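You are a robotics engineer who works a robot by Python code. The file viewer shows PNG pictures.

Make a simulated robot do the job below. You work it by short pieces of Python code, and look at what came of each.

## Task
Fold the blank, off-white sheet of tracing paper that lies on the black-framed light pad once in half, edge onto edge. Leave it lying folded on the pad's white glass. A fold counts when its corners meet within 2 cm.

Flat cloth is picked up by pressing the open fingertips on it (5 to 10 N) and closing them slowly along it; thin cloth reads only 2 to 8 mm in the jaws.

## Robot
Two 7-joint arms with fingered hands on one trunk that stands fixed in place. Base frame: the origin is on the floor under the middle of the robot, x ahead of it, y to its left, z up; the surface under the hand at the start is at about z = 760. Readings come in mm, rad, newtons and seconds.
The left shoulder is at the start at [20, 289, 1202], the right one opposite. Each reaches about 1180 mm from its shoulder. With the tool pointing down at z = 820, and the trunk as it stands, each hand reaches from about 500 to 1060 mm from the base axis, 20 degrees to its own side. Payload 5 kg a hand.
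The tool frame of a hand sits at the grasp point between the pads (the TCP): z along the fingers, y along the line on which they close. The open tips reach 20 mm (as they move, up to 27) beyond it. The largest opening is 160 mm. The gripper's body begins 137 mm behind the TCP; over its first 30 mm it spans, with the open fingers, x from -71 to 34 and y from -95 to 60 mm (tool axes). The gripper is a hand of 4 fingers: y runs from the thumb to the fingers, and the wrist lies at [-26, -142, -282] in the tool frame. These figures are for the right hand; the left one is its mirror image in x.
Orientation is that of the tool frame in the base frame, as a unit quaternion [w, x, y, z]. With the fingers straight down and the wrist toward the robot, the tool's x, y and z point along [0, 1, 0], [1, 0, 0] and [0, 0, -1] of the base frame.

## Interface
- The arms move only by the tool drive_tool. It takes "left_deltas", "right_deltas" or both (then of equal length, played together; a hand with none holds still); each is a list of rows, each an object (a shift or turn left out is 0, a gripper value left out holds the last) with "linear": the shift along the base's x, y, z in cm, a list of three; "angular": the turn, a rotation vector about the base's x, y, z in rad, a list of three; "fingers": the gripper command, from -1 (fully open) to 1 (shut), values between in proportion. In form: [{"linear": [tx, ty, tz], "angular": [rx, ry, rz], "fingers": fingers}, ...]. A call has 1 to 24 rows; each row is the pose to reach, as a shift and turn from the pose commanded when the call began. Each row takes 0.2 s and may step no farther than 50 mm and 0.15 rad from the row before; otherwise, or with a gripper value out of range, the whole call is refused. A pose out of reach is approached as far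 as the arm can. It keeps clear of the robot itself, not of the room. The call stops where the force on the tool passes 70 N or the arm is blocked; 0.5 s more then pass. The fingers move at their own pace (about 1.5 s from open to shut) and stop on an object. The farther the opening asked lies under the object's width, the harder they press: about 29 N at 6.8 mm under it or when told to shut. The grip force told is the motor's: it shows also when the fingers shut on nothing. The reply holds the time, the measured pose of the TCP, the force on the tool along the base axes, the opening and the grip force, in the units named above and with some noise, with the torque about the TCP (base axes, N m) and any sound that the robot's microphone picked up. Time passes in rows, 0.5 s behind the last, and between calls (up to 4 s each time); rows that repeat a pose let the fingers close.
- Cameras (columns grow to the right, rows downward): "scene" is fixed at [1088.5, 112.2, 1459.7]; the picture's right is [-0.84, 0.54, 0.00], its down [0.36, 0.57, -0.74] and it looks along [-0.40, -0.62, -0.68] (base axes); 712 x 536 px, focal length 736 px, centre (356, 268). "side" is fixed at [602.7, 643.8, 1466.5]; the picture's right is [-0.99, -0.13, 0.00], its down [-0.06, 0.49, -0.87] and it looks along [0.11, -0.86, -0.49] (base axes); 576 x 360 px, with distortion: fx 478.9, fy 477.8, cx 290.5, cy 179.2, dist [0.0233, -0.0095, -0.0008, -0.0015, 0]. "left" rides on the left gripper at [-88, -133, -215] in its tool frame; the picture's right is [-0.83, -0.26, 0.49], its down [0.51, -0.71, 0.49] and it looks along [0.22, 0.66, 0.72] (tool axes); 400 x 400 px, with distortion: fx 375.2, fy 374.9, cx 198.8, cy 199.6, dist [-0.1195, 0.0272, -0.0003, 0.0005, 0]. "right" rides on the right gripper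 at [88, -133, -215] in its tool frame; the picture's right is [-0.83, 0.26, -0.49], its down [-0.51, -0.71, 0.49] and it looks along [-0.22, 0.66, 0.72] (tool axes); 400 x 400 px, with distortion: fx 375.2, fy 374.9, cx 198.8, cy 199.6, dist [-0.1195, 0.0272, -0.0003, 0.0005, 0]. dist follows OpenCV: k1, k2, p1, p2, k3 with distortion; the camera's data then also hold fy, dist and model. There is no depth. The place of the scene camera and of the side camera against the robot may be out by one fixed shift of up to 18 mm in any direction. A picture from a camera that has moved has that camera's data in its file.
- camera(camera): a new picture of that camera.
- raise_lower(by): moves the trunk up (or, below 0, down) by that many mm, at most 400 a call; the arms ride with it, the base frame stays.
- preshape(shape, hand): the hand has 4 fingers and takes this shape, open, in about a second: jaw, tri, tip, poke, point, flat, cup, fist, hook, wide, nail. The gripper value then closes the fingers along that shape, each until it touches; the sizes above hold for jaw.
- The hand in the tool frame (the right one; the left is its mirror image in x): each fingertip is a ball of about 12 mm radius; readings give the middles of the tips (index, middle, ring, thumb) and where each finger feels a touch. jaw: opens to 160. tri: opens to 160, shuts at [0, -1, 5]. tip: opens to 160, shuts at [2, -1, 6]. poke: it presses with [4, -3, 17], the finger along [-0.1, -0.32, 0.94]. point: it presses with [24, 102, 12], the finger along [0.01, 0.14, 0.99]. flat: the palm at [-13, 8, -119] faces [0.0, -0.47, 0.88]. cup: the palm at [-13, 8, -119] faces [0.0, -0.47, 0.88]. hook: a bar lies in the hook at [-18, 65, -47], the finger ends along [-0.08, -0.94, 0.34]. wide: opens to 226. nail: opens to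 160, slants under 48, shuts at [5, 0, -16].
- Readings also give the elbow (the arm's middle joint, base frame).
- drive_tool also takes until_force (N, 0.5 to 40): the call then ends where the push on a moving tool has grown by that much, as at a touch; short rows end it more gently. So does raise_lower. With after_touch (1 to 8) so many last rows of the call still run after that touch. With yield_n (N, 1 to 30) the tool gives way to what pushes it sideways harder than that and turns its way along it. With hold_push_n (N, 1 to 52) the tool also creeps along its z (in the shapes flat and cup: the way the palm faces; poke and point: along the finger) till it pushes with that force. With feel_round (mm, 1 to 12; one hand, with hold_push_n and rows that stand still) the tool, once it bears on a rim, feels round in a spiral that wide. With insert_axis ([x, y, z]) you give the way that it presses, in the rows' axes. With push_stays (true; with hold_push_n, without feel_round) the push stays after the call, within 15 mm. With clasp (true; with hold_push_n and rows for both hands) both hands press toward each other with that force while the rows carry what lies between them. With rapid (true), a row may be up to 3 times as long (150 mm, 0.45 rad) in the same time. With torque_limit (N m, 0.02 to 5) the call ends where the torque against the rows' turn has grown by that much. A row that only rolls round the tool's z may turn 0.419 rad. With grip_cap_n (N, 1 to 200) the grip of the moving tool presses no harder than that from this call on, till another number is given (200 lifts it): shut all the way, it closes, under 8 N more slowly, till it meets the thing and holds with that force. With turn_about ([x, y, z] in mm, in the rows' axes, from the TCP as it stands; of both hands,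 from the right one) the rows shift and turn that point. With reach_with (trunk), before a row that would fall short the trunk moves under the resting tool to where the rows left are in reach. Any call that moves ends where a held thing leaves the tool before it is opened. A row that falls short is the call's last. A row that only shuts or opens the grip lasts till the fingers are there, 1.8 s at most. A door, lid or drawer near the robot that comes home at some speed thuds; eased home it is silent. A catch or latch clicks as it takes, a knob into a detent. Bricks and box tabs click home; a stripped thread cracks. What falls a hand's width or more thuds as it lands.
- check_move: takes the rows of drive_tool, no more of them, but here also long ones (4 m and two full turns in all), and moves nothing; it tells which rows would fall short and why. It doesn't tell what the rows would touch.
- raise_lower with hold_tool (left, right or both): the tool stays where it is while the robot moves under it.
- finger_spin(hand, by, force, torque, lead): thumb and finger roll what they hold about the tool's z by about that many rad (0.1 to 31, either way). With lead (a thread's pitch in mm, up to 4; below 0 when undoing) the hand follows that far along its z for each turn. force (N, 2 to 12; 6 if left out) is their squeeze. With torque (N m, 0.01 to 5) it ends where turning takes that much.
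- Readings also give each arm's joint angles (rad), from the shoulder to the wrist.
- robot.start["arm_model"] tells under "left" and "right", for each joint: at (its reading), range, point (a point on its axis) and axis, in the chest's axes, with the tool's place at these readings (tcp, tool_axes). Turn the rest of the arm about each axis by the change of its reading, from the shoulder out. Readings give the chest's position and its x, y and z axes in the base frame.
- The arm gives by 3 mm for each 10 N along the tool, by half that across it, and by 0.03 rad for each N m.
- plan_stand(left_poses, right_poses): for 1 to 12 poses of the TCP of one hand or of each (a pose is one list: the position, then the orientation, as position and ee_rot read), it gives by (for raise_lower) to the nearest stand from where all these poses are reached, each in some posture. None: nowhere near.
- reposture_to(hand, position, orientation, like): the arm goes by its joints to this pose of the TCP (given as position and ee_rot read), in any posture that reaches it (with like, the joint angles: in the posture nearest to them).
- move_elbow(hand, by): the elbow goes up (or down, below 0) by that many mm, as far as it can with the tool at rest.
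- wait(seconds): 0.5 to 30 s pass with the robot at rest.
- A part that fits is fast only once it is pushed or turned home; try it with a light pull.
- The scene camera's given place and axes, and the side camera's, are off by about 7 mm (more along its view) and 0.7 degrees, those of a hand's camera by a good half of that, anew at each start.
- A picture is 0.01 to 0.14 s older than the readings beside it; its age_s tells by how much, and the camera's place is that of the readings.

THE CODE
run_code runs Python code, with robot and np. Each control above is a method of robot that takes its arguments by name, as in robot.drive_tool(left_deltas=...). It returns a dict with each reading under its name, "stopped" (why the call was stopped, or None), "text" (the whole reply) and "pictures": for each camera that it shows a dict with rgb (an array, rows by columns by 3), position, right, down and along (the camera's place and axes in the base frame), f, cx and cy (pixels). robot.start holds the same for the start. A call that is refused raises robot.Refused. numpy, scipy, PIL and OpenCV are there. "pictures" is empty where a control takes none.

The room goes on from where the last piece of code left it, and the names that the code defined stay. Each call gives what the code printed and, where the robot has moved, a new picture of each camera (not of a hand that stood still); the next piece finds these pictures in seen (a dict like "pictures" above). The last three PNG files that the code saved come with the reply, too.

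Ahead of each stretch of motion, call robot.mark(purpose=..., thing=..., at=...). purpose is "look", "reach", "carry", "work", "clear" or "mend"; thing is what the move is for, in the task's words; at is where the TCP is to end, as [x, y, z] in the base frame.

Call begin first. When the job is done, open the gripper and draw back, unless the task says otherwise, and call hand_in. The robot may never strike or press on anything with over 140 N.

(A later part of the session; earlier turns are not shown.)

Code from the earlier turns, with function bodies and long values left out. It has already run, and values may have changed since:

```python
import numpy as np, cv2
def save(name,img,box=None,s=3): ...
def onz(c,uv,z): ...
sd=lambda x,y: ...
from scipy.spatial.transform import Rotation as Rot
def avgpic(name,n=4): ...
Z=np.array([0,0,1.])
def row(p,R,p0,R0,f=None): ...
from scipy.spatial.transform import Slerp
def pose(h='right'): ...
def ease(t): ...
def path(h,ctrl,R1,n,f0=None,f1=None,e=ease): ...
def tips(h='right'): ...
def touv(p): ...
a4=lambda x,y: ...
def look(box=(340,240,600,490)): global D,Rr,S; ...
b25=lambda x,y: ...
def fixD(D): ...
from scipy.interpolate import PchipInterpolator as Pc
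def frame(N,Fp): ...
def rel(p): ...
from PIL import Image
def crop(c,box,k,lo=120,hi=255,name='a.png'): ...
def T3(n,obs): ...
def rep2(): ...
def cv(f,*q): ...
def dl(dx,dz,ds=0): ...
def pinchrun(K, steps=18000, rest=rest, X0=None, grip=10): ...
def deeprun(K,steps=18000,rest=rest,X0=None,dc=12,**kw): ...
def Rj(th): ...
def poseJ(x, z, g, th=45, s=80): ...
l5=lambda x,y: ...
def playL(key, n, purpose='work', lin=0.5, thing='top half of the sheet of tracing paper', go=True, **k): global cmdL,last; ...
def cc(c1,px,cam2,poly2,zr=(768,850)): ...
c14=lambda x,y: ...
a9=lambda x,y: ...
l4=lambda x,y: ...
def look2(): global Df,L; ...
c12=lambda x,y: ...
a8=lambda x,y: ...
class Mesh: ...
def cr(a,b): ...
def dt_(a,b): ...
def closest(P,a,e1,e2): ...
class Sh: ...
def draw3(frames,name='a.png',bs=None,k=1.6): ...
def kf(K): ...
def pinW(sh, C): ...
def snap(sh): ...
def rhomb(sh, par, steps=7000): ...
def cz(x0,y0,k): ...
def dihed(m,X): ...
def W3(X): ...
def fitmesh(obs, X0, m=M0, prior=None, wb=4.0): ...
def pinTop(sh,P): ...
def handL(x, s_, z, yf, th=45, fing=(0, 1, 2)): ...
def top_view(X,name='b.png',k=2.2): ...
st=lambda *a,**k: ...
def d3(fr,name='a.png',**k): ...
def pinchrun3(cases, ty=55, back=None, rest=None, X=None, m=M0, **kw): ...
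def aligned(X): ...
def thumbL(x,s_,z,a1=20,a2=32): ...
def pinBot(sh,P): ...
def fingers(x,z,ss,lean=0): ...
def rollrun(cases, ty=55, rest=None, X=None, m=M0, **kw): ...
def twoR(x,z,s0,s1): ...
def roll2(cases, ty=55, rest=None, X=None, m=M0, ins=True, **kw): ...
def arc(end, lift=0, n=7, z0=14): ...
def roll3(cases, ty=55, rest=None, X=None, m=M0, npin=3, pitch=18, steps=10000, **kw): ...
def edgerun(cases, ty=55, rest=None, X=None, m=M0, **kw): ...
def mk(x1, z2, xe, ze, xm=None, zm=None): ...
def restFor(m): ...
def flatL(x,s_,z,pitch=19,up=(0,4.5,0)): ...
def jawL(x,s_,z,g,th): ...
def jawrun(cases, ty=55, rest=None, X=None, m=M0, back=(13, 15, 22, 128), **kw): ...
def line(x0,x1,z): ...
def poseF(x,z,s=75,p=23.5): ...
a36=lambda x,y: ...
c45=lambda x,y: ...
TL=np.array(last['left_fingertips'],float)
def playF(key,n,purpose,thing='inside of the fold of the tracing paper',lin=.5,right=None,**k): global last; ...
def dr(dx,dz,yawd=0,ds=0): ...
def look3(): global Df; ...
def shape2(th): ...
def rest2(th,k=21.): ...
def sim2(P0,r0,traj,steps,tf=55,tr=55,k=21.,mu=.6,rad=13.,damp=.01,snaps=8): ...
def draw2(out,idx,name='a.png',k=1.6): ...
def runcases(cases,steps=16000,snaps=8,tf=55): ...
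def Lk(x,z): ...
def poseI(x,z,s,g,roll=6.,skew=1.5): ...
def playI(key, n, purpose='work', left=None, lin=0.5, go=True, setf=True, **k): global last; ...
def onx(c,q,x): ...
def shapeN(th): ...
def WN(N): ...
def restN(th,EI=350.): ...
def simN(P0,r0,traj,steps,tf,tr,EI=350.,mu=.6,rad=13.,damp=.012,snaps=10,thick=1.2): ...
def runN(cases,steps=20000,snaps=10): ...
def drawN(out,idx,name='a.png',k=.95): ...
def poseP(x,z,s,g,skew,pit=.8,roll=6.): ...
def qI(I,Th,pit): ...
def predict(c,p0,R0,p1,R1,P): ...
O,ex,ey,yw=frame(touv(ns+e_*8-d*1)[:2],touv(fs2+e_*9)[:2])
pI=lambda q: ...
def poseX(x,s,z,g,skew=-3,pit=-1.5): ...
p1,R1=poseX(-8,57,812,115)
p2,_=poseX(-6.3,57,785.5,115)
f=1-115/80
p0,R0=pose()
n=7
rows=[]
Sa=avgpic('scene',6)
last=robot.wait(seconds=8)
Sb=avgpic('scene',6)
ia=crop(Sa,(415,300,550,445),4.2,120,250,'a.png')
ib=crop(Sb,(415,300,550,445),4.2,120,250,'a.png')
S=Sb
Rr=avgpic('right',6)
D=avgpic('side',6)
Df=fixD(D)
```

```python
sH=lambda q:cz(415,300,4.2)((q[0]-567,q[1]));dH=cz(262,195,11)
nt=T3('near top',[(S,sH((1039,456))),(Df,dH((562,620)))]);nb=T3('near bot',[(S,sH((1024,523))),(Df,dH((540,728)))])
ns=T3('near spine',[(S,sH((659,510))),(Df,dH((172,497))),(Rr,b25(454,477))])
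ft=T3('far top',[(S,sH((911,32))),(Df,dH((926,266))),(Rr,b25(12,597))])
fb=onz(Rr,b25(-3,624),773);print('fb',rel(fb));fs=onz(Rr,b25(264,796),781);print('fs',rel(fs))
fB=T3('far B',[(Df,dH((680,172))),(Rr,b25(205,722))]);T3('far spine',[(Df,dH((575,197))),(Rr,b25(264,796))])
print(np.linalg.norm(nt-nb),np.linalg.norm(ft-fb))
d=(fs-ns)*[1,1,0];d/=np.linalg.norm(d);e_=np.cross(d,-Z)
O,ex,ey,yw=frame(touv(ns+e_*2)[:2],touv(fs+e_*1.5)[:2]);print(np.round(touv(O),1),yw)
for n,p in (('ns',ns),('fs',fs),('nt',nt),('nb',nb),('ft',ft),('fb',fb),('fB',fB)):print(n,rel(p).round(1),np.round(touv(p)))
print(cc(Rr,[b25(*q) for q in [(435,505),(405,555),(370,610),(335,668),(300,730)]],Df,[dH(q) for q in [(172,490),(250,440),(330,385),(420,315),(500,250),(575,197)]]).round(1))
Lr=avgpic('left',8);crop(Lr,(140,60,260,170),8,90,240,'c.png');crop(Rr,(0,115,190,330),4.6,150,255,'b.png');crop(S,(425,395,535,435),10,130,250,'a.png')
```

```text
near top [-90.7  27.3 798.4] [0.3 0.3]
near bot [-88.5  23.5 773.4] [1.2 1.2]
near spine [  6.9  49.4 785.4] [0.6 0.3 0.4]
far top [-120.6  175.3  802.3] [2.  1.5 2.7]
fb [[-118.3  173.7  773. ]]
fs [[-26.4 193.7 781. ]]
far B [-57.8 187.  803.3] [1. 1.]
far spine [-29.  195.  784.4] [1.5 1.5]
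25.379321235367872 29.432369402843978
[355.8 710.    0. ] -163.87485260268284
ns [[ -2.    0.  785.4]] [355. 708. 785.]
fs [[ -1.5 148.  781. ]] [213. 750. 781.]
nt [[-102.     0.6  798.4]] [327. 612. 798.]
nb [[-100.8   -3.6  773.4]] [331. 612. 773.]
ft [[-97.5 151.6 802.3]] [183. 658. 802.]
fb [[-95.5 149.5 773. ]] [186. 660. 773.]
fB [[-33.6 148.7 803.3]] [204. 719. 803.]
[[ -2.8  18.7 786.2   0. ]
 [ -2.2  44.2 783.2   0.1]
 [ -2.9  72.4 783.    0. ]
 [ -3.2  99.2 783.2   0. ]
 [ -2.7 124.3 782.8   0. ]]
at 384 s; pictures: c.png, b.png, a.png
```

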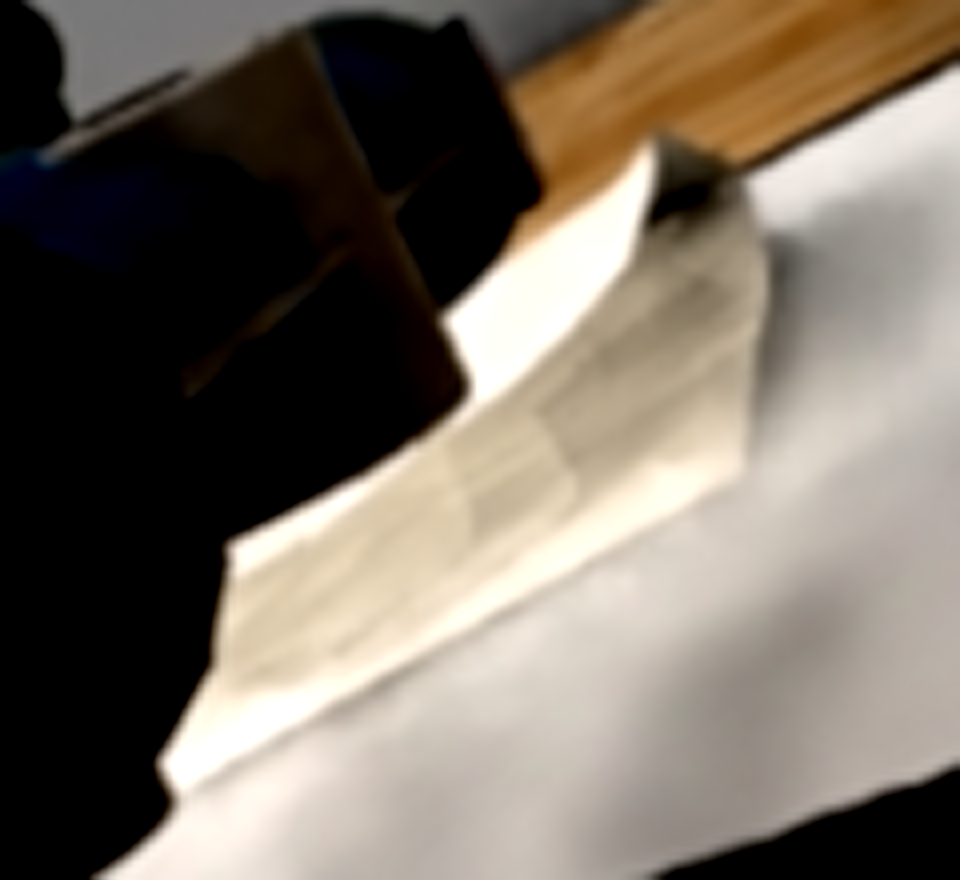

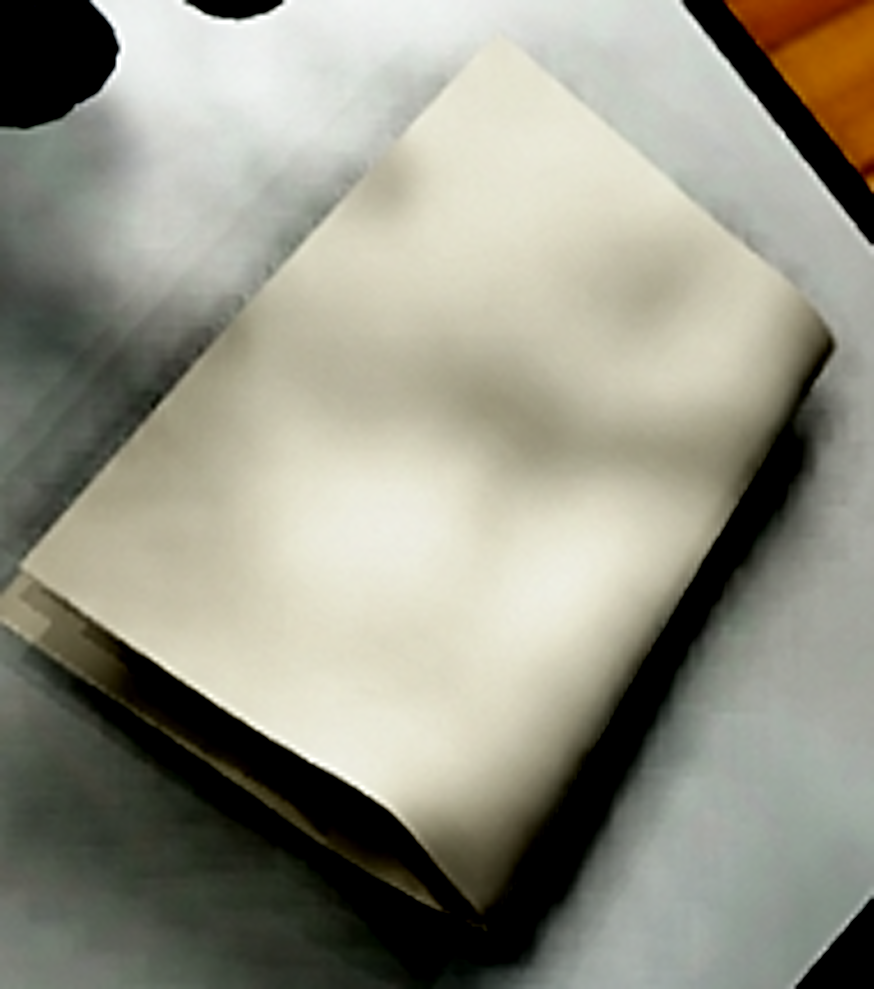

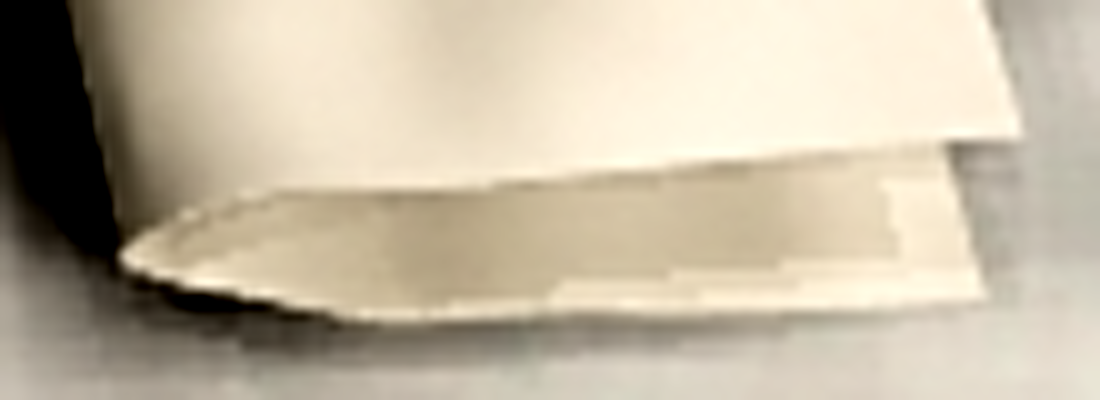

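```python
import linecache
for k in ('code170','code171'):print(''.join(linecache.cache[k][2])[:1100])
M_=[0,0,0,0,0,20,0,0,125,10,18,8,-2,-2,0,0,0];print(shapeN(M_)[[6,9,12,18]].round(0).tolist())
cases=[]
for xp in (-46,-54):
  for xe in (-8,-14,-20):
    fing=lambda d:[(0,-112-d*.917,15.5+d*.4),(.3,xp-d*.917,15.5+d*.4),(.34,xp-d*.917,12.3+d*.4),(.74,xp-d*.917,12.3+d*.4),(.77,xp-d*.917,15.5+d*.4),(1,xp-d*.917,15.5+d*.4)]
    cases.append(dict(n=(xp,xe),th=M_,tf=45,tr=1.,B=[[(0,12,16),(.36,12,16),(.45,2,17.5),(.6,xe,20),(.63,xe,20),(.72,12,24),(1,12,24)]]+[fing(d) for d in (0,8,16,24,32,40,48,56,64)]))
out=runN(cases,20000,10)
for b,c in enumerate(cases):print(c['n'],out[5][2][b,3:14].round(0),'spine',out[5][0][b,9].round(0),'dset',(out[-1][3][b]-np.degrees(restN(M_)))[3:14].round(0))
drawN(out[:8],range(6))
```

```text
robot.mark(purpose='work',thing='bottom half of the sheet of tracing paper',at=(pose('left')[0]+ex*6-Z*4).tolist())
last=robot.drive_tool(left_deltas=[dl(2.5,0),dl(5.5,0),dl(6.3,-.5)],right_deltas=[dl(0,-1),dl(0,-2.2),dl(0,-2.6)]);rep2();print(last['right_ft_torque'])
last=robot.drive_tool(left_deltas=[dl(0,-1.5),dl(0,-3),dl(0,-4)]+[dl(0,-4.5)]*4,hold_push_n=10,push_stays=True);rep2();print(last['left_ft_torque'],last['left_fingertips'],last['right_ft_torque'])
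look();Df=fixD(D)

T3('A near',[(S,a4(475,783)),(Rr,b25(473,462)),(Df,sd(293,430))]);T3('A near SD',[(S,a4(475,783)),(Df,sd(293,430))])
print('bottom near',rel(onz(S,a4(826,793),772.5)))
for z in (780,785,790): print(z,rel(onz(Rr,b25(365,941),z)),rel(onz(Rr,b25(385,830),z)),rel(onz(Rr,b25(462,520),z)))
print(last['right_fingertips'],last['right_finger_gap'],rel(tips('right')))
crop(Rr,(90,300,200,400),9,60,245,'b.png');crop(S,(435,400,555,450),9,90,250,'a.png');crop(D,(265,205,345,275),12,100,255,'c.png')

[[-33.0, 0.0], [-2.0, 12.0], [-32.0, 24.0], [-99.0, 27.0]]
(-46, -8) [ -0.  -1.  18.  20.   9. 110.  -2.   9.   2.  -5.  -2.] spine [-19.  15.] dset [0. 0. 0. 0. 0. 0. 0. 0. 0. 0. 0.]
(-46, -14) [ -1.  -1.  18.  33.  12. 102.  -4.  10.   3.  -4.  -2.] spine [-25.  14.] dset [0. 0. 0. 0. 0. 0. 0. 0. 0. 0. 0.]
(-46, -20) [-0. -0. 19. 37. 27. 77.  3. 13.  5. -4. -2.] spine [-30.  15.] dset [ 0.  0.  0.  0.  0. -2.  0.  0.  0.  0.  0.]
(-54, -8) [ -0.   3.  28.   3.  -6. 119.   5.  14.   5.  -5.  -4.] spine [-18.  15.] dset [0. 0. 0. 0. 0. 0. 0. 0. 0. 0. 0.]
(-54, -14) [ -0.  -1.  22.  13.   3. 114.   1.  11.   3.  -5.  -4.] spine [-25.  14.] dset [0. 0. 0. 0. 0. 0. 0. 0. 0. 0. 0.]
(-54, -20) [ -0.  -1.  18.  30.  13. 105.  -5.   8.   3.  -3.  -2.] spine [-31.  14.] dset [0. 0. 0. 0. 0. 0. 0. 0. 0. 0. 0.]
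at 384 s; pictures: a.png
```

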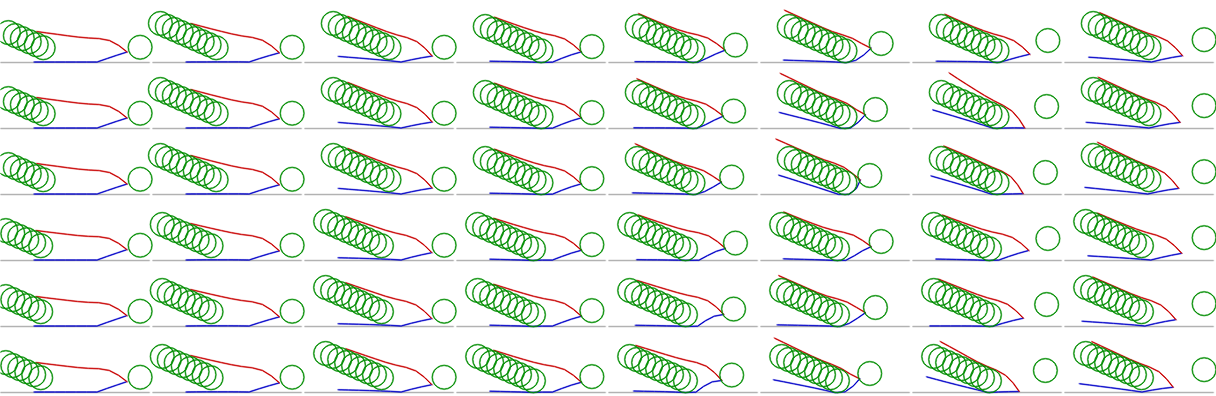

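```python
n=13
p0,R0=pose('left');pe,Re=poseF(-121,788,74,23.5);sl=Slerp([0,1],Rot.from_matrix([R0,Re]));T=rel(tips('left'))[1];print(T)
f=Pc([0,.55,1],np.array([(T[0],T[1],T[2]),(-136,70,803),(-121,74,788)]));ll_=[]
for i in range(1,n+1):
    t=ease(i/n);q=f(t);R=sl(ease(min(1,t/.8))).as_matrix();ll_.append(row(O+ex*q[0]+ey*q[1]+Z*q[2]-R@TL[1],R,p0,R0))
p1,R1=poseP(14,789.5,75,80,1,0,2.)
rr_=path('right',[p1+Z*62+ex*12,p1+Z*22+ex*14,p1],R1,n,1-last['right_finger_gap']/80,0)
print(robot.check_move(left_deltas=ll_,right_deltas=rr_)['text'][:60])
robot.mark(purpose='mend',thing='fold of the tracing paper',at=p1.tolist())
last=robot.drive_tool(left_deltas=ll_,right_deltas=rr_);rep2();print(last['right_finger_gap'],rel(tips())[1])
look()
```

```text
[-135.    59.1  835.6]
every row is in reach
left fingertips at the last pose, as n
None 387.1 L [-0.3, 0.7, 0.3] None R [-0.2, 0.2, 0.3] None
[[-137.2  112.4  787.5]
 [-118.7   74.2  788.1]
 [-134.5   35.3  788.6]
 [-209.7  159.4  795. ]]
[[ 12.9  20.4 786.8]
 [ 15.5 125.9 788.5]]
79.5 [ 42.8  22.7 787.9]
at 387 s; pictures: scene, right, left, side, a.png, b.png, c.png
```

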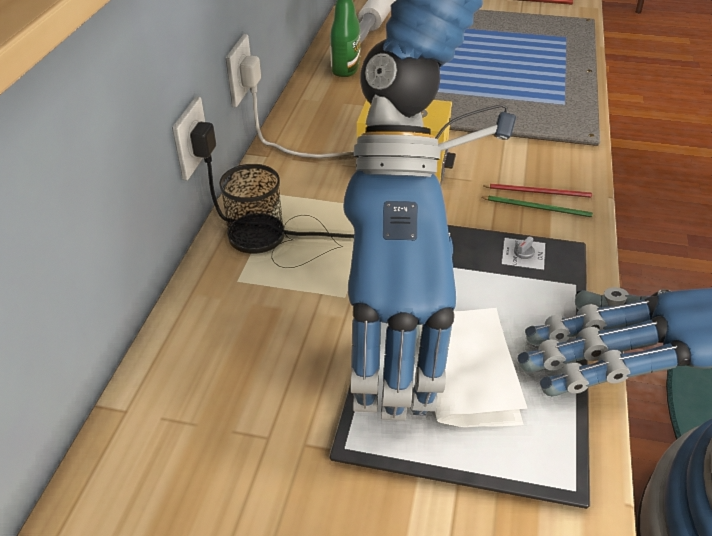

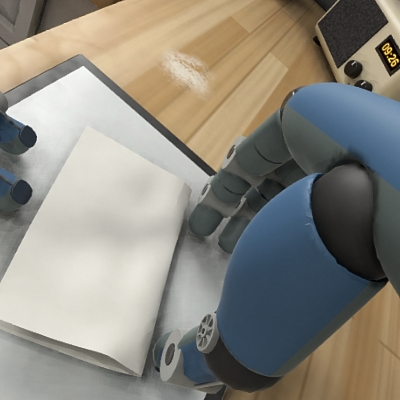

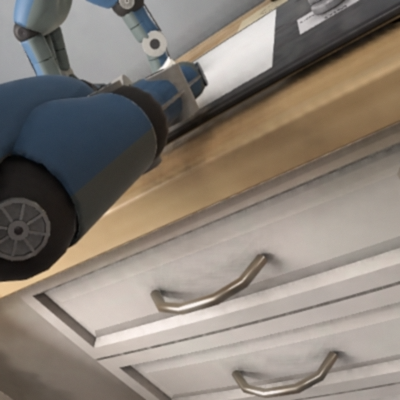

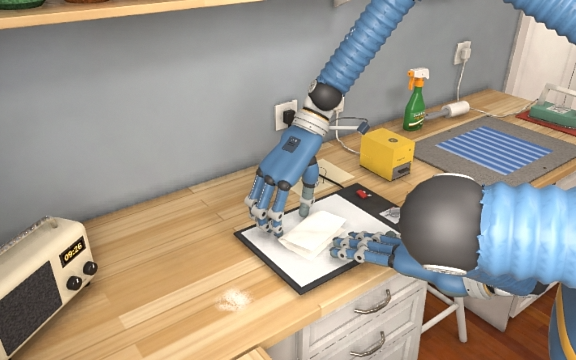

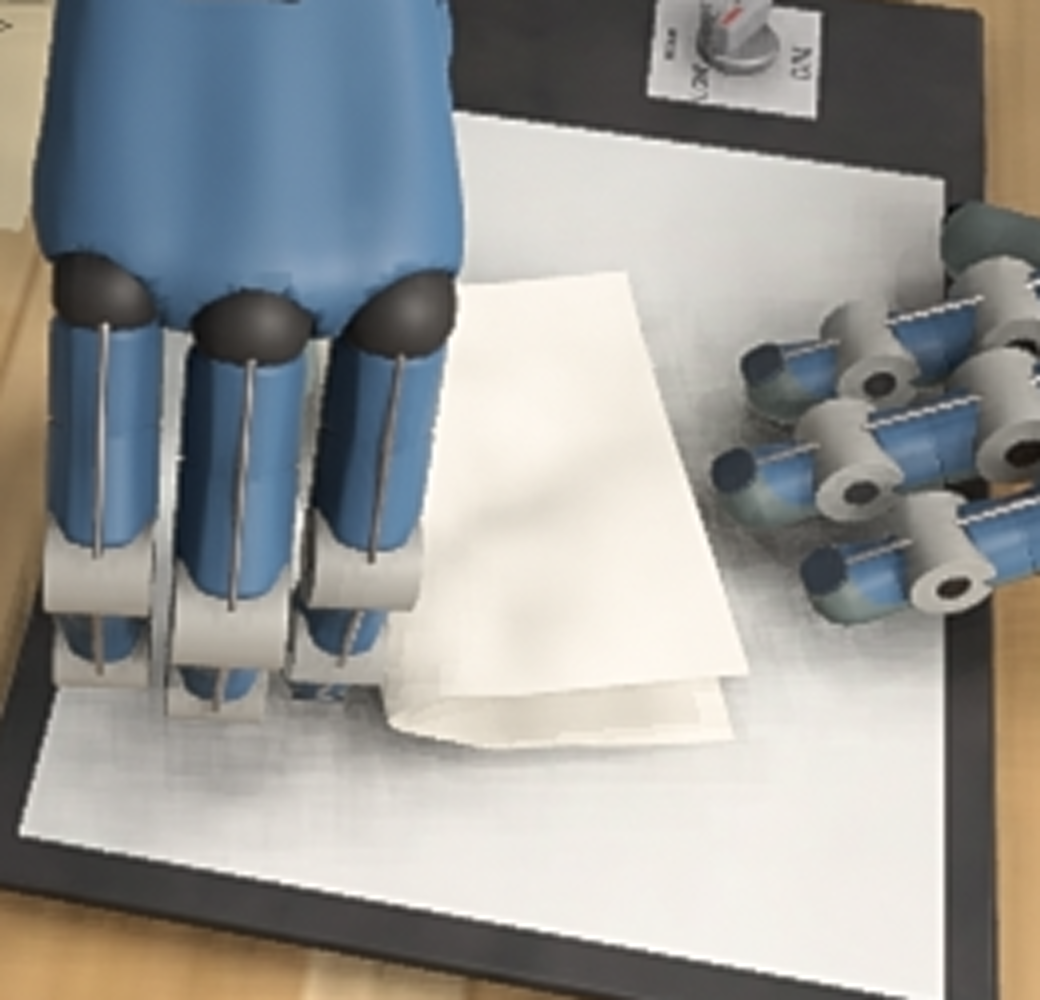

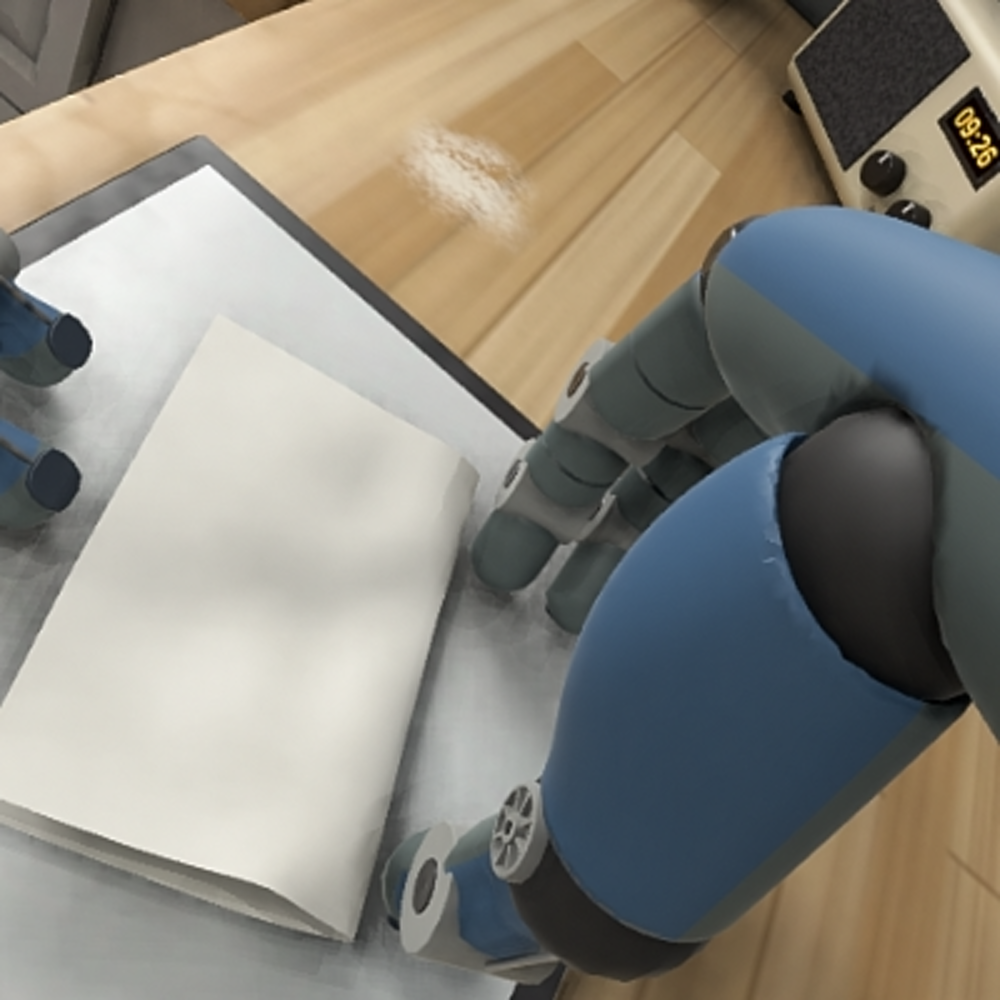

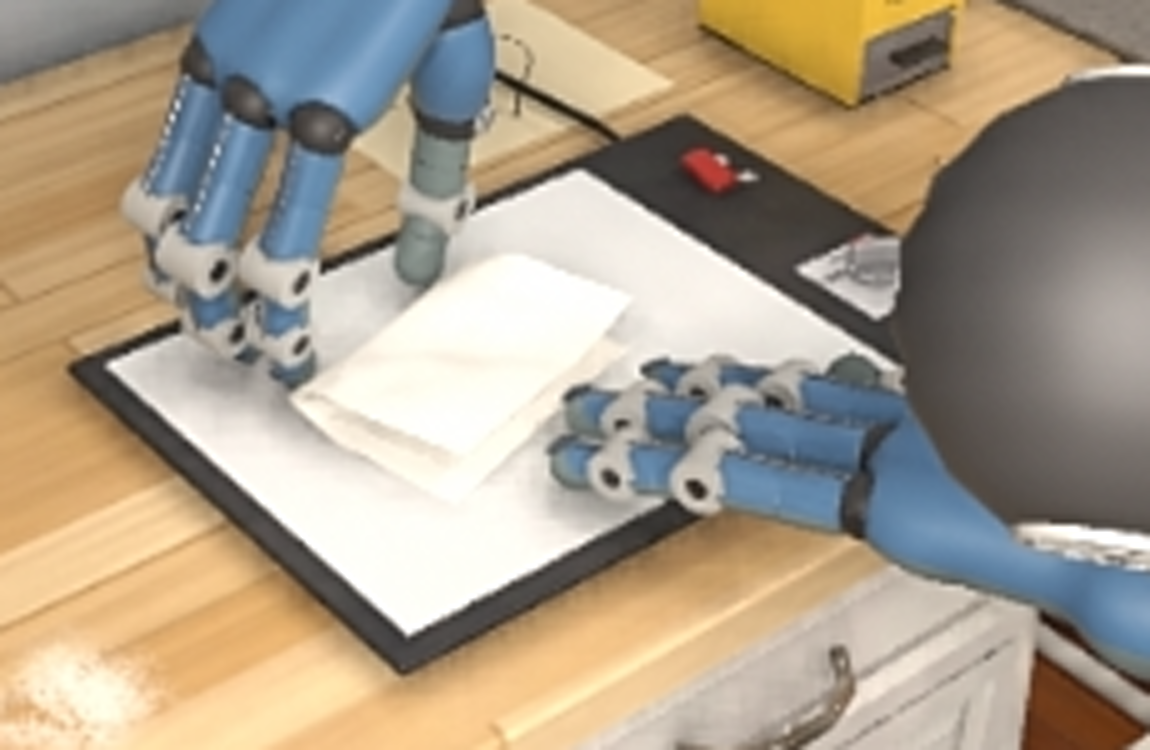

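```python
Df=fixD(D)
print(cc(S,[a4(*q) for q in [(748,674),(722,580),(695,490),(668,400),(645,330),(626,271)]],Rr,[b25(*q) for q in [(220,314),(165,405),(110,505),(55,610),(0,712),(-40,785)]]).round(1))
crop(D,(295,205,360,265),15,170,255,'c.png')
```

```text
[[-102.3    2.2  797.     5.8]
 [ -97.2   22.4  813.2    0.1]
 [ -97.3   55.7  812.2    0.1]
 [ -96.5   88.6  814.     0.1]
 [ -95.6  116.7  814.2    0.1]
 [ -95.4  142.8  813.     0.1]]
at 387 s; pictures: c.png
```

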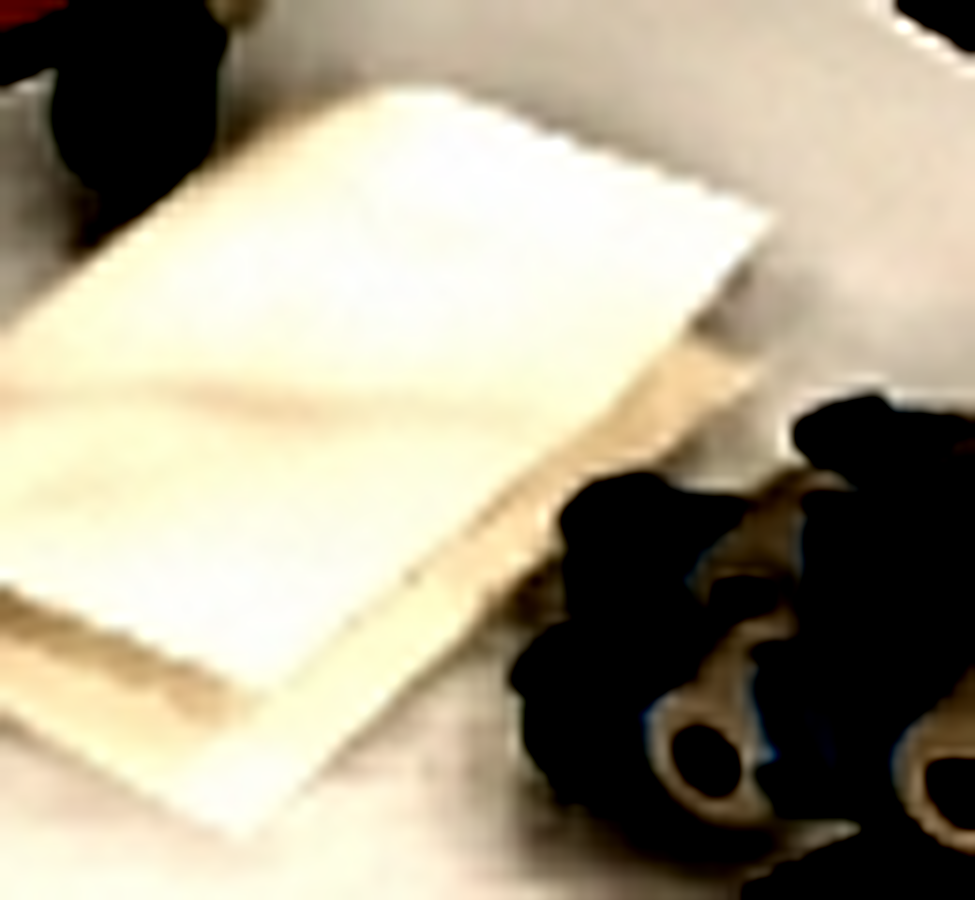

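```python
playF([(-106,786,74,23.5),(-76,785.8,74,23.5)],8,'reach')
look()
```

```text
None 389.3 L [-0.2, 0.5, 0.6] None R [-0.2, 0.9, -0.2] None
[[ -95.7  112.3  786.4]
 [ -77.3   74.   787. ]
 [ -93.3   35.2  786.9]
 [-168.1  159.5  793.1]]
[[ 12.6  20.5 787.1]
 [ 15.5 126.  788.8]]
at 389 s; pictures: scene, left, side, a.png, b.png, c.png
```

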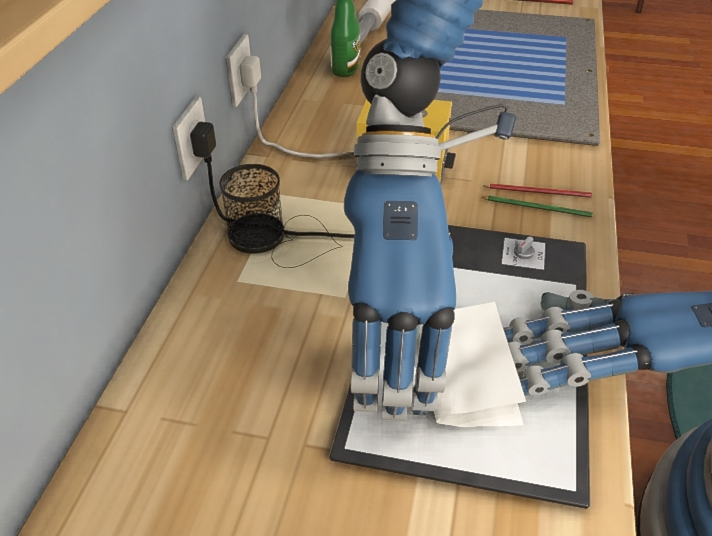

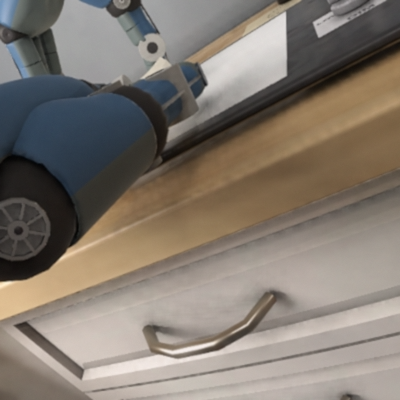

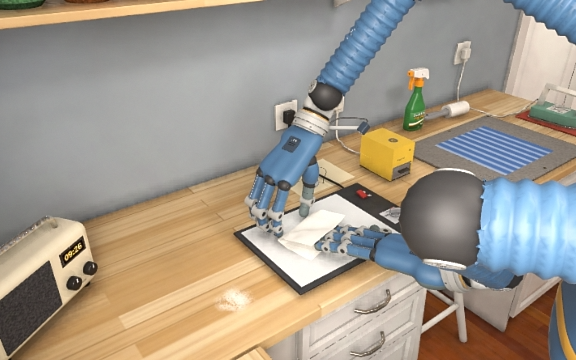

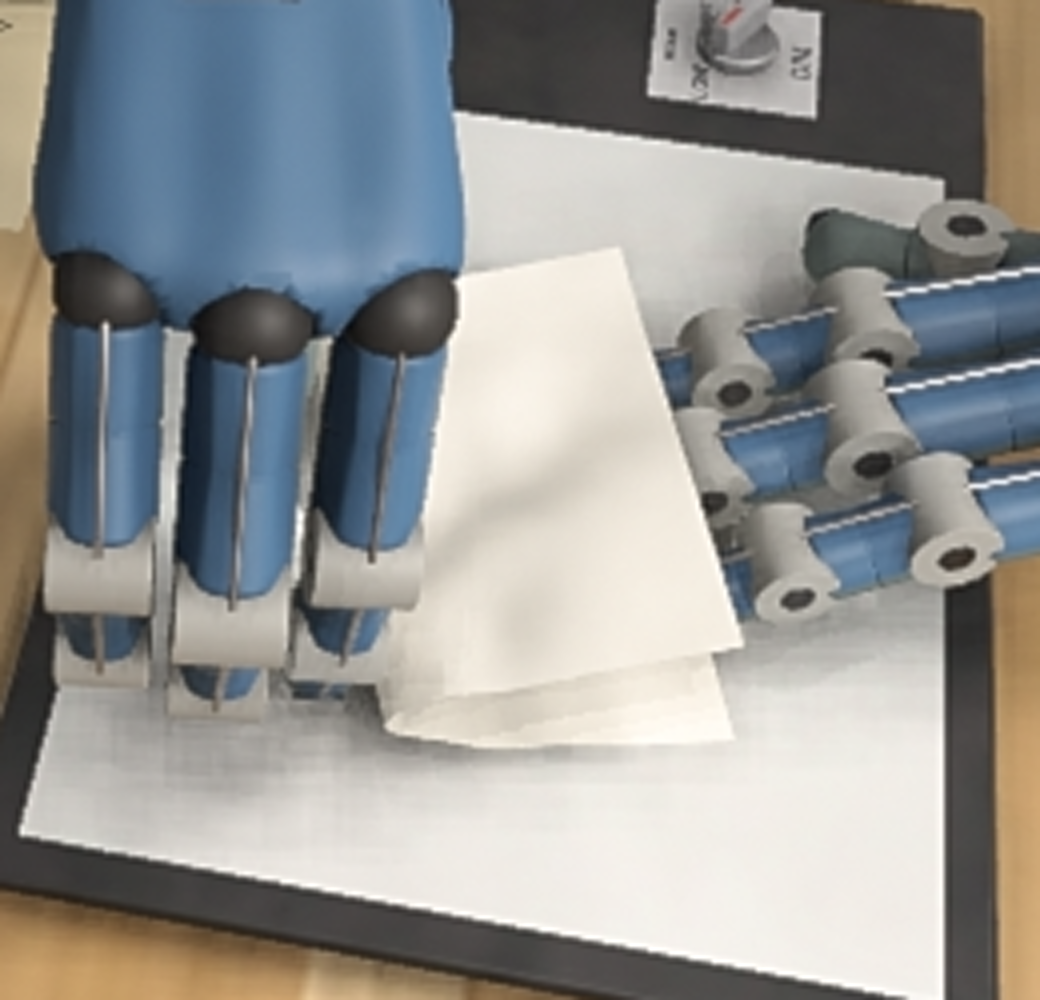

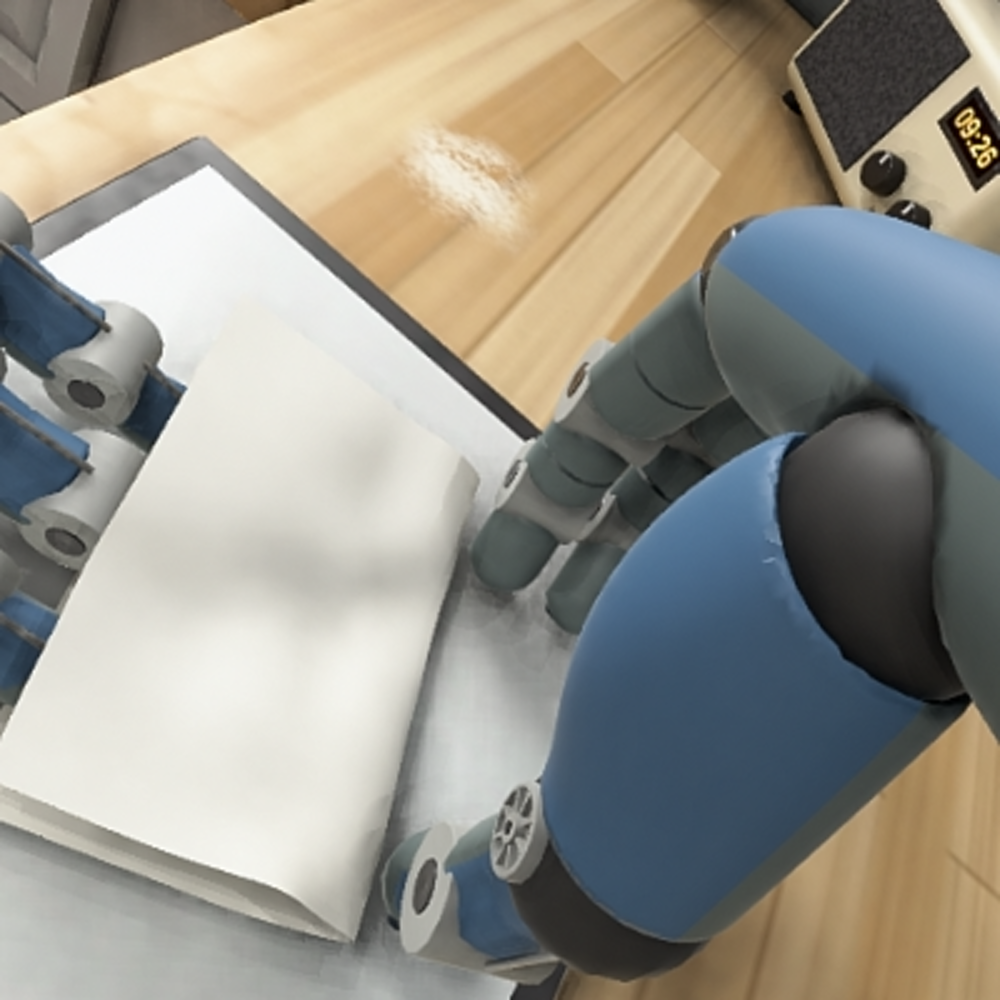

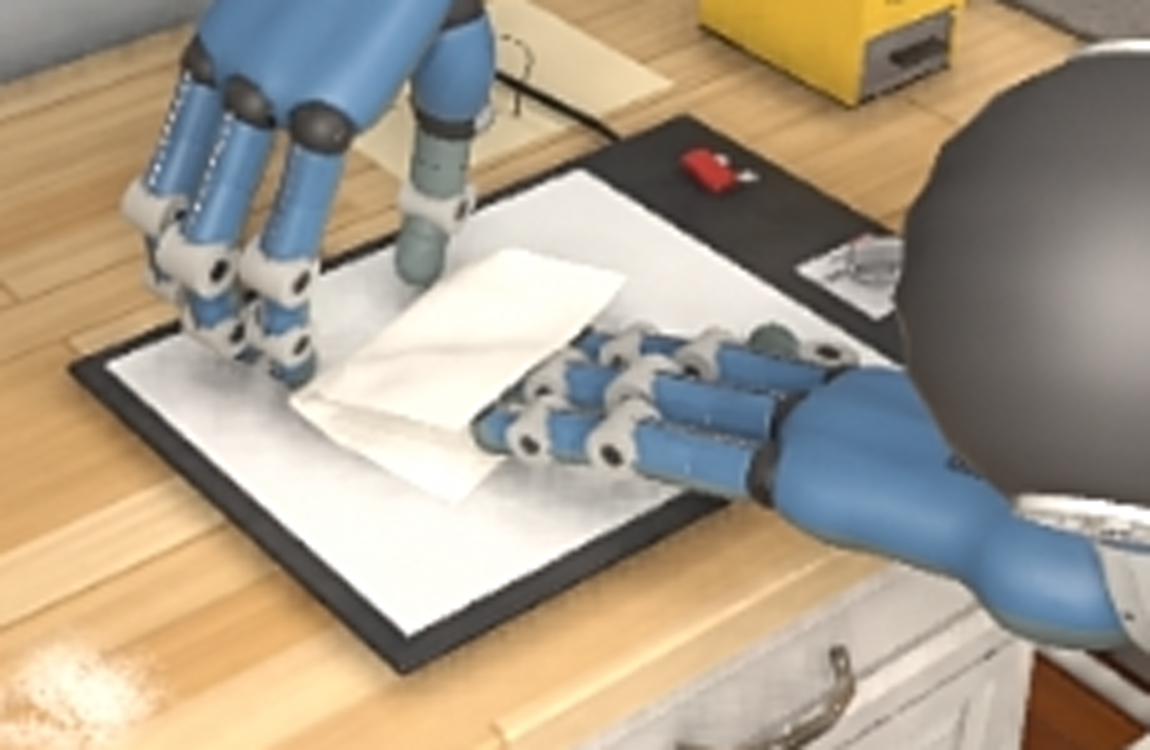

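```python
playF([(-60,786.3,74,23.5),(-44,785.8,74,23.5)],7,'reach')
robot.mark(purpose='work',thing='bottom half of the sheet of tracing paper',at=(pose('left')[0]-Z*4).tolist())
last=robot.drive_tool(left_deltas=[dl(0,-1.5),dl(0,-3),dl(0,-4)]+[dl(0,-4.5)]*4,hold_push_n=10,push_stays=True);rep2()
look();Df=fixD(D)
T3('near spine',[(S,a4(385,728)),(Rr,b25(475,475))])
```

```text
None 391.0 L [-0.3, -0.8, 0.6] None R [-0.3, 0.1, 0.3] None
[[ -60.3  113.5  785. ]
 [ -41.9   75.2  785.9]
 [ -57.8   36.4  786.2]
 [-132.8  160.6  791.7]]
[[ 12.6  20.5 787. ]
 [ 15.5 126.  788.7]]
None 393.1 L [1.9, -0.7, 9.4] None R [0.1, 0.1, 1.3] None
[[ -63.2  111.4  784.1]
 [ -44.9   73.3  784.8]
 [ -61.4   33.8  783.9]
 [-135.   158.5  786.7]]
[[ 13.8  21.1 787.6]
 [ 15.3 126.1 788.8]]
near spine [ -2.8  -0.8 784.7] [1. 1.]
at 393 s; pictures: scene, left, side, a.png, b.png, c.png
```

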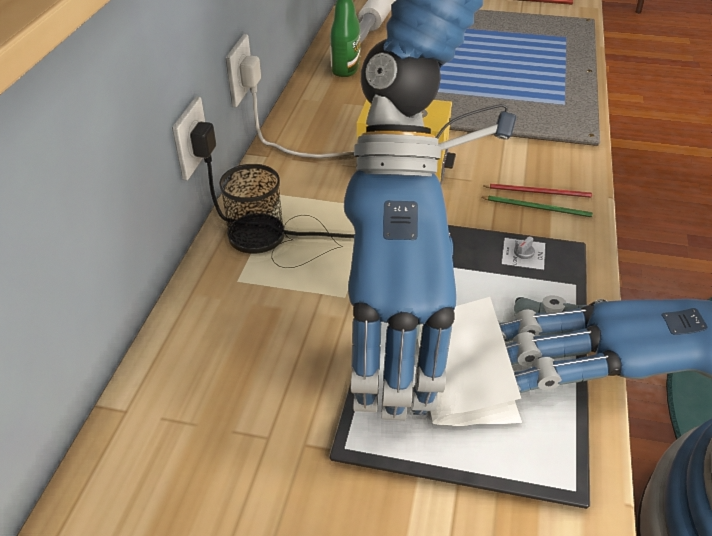

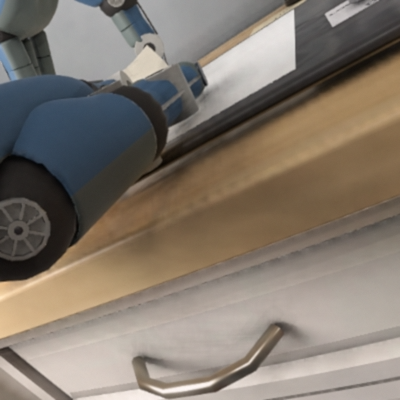

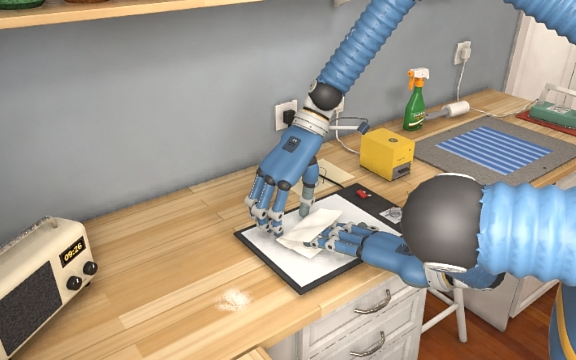

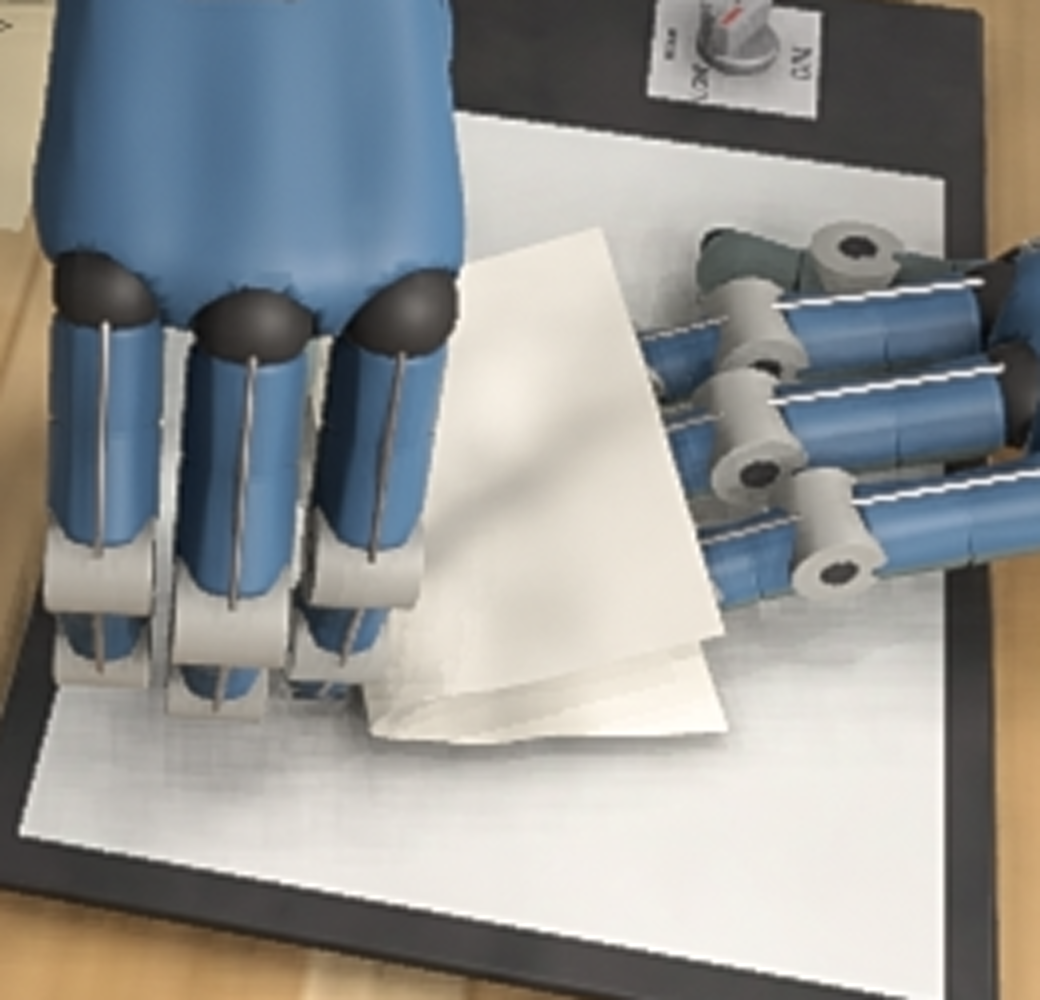

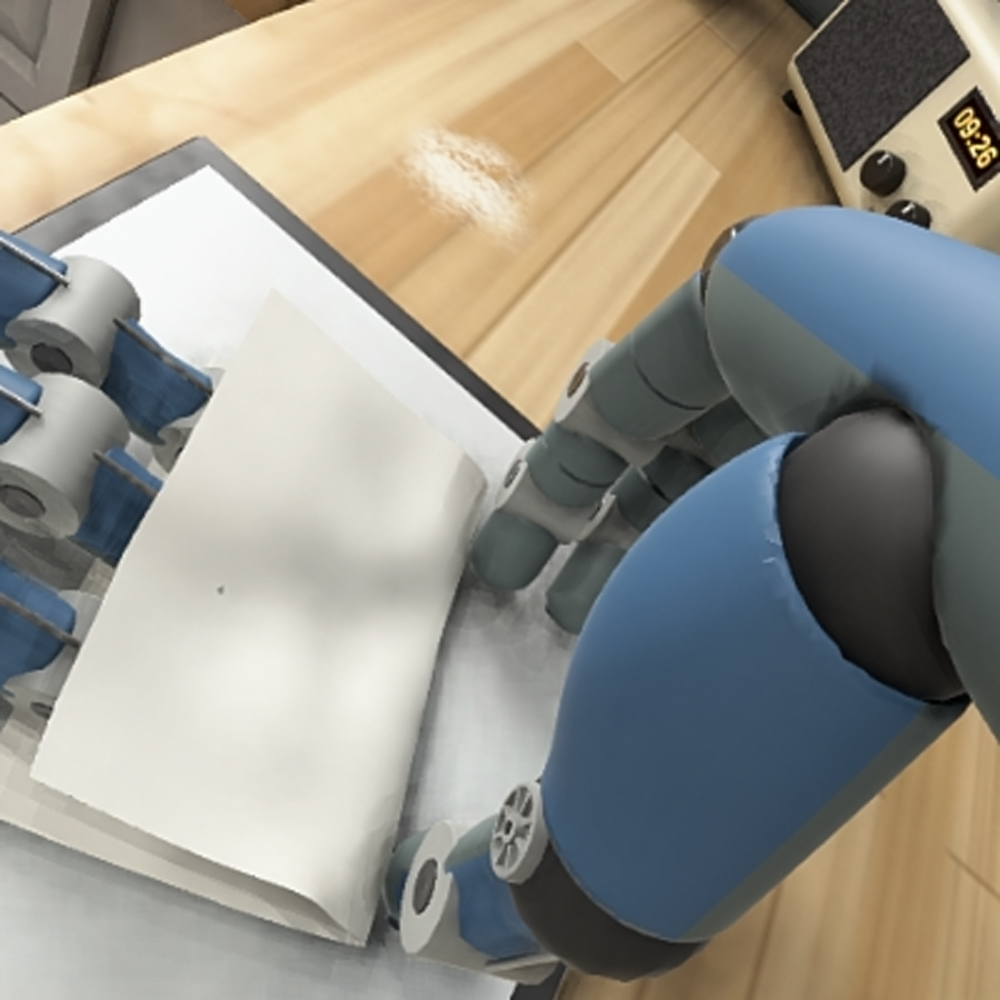

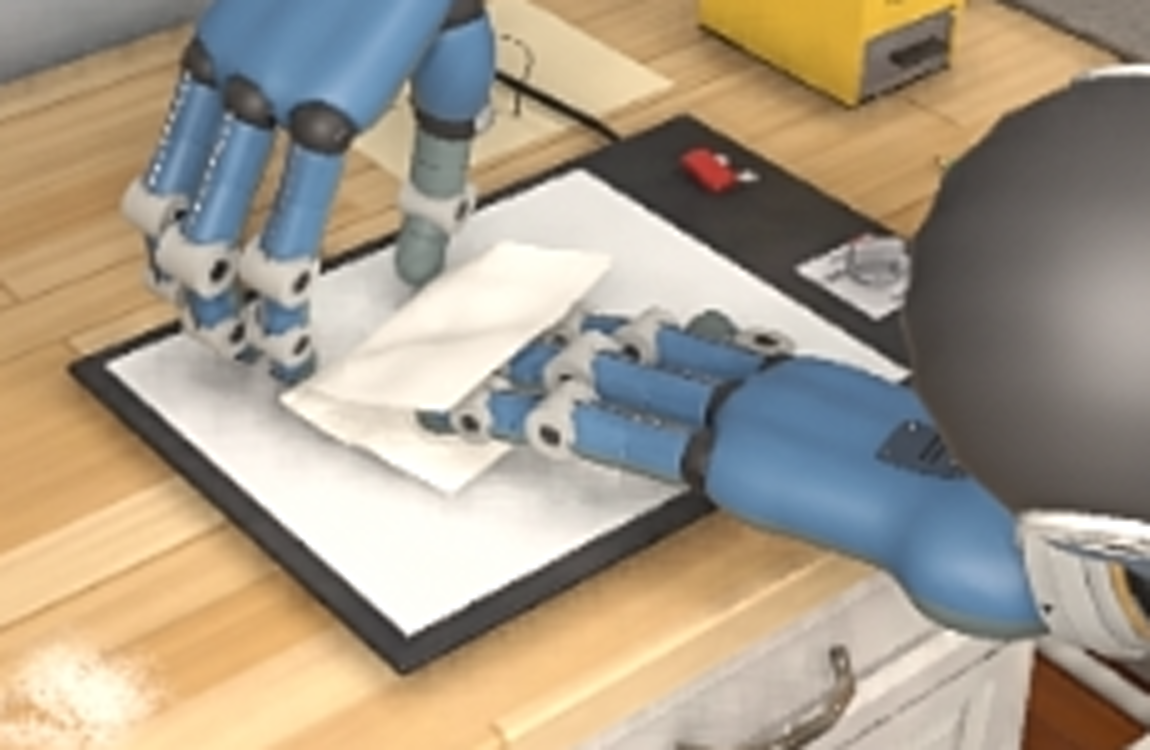

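```python
T3('near spine',[(S,a4(370,735)),(Rr,b25(487,485)),(Df,sd(280,400))]);print(rel(onz(Rr,b25(366,946),778)),rel(onz(S,a4(728,731),774)))
keys_=[(1.5,0),(4,0),(6.5,.3),(9,1),(11,2),(12.7,3.2),(13.7,4),(14,4.3)]
robot.mark(purpose='work',thing='fold of the tracing paper',at=(pose()[0]-ex*14+Z*4.3).tolist())
last=robot.drive_tool(right_deltas=[dr(-a,b) for a,b in keys_]);rep2()
look();Df=fixD(D);crop(S,(420,350,540,440),8.5,90,250,'a.png');crop(D,(268,195,353,268),12,100,255,'c.png')
```

```text
near spine [  2.2  -1.  783.7] [0.6 0.6 0.8]
[[  3.8 146.8 778. ]] [[-99.7  -0.1 774. ]]
None 395.4 L [-0.7, 1.4, 9.4] [[-21.1, 148.0, -28.4], None, None, None] R [-0.3, -0.3, 1.6] None
[[ -62.6  114.   783. ]
 [ -44.9   73.6  782.8]
 [ -61.    35.1  783.9]
 [-135.3  159.8  786.4]]
[[ -1.3  18.4 793.5]
 [ -0.1 127.1 794.6]]
at 396 s; pictures: scene, right, left, side, b.png, a.png, c.png
```

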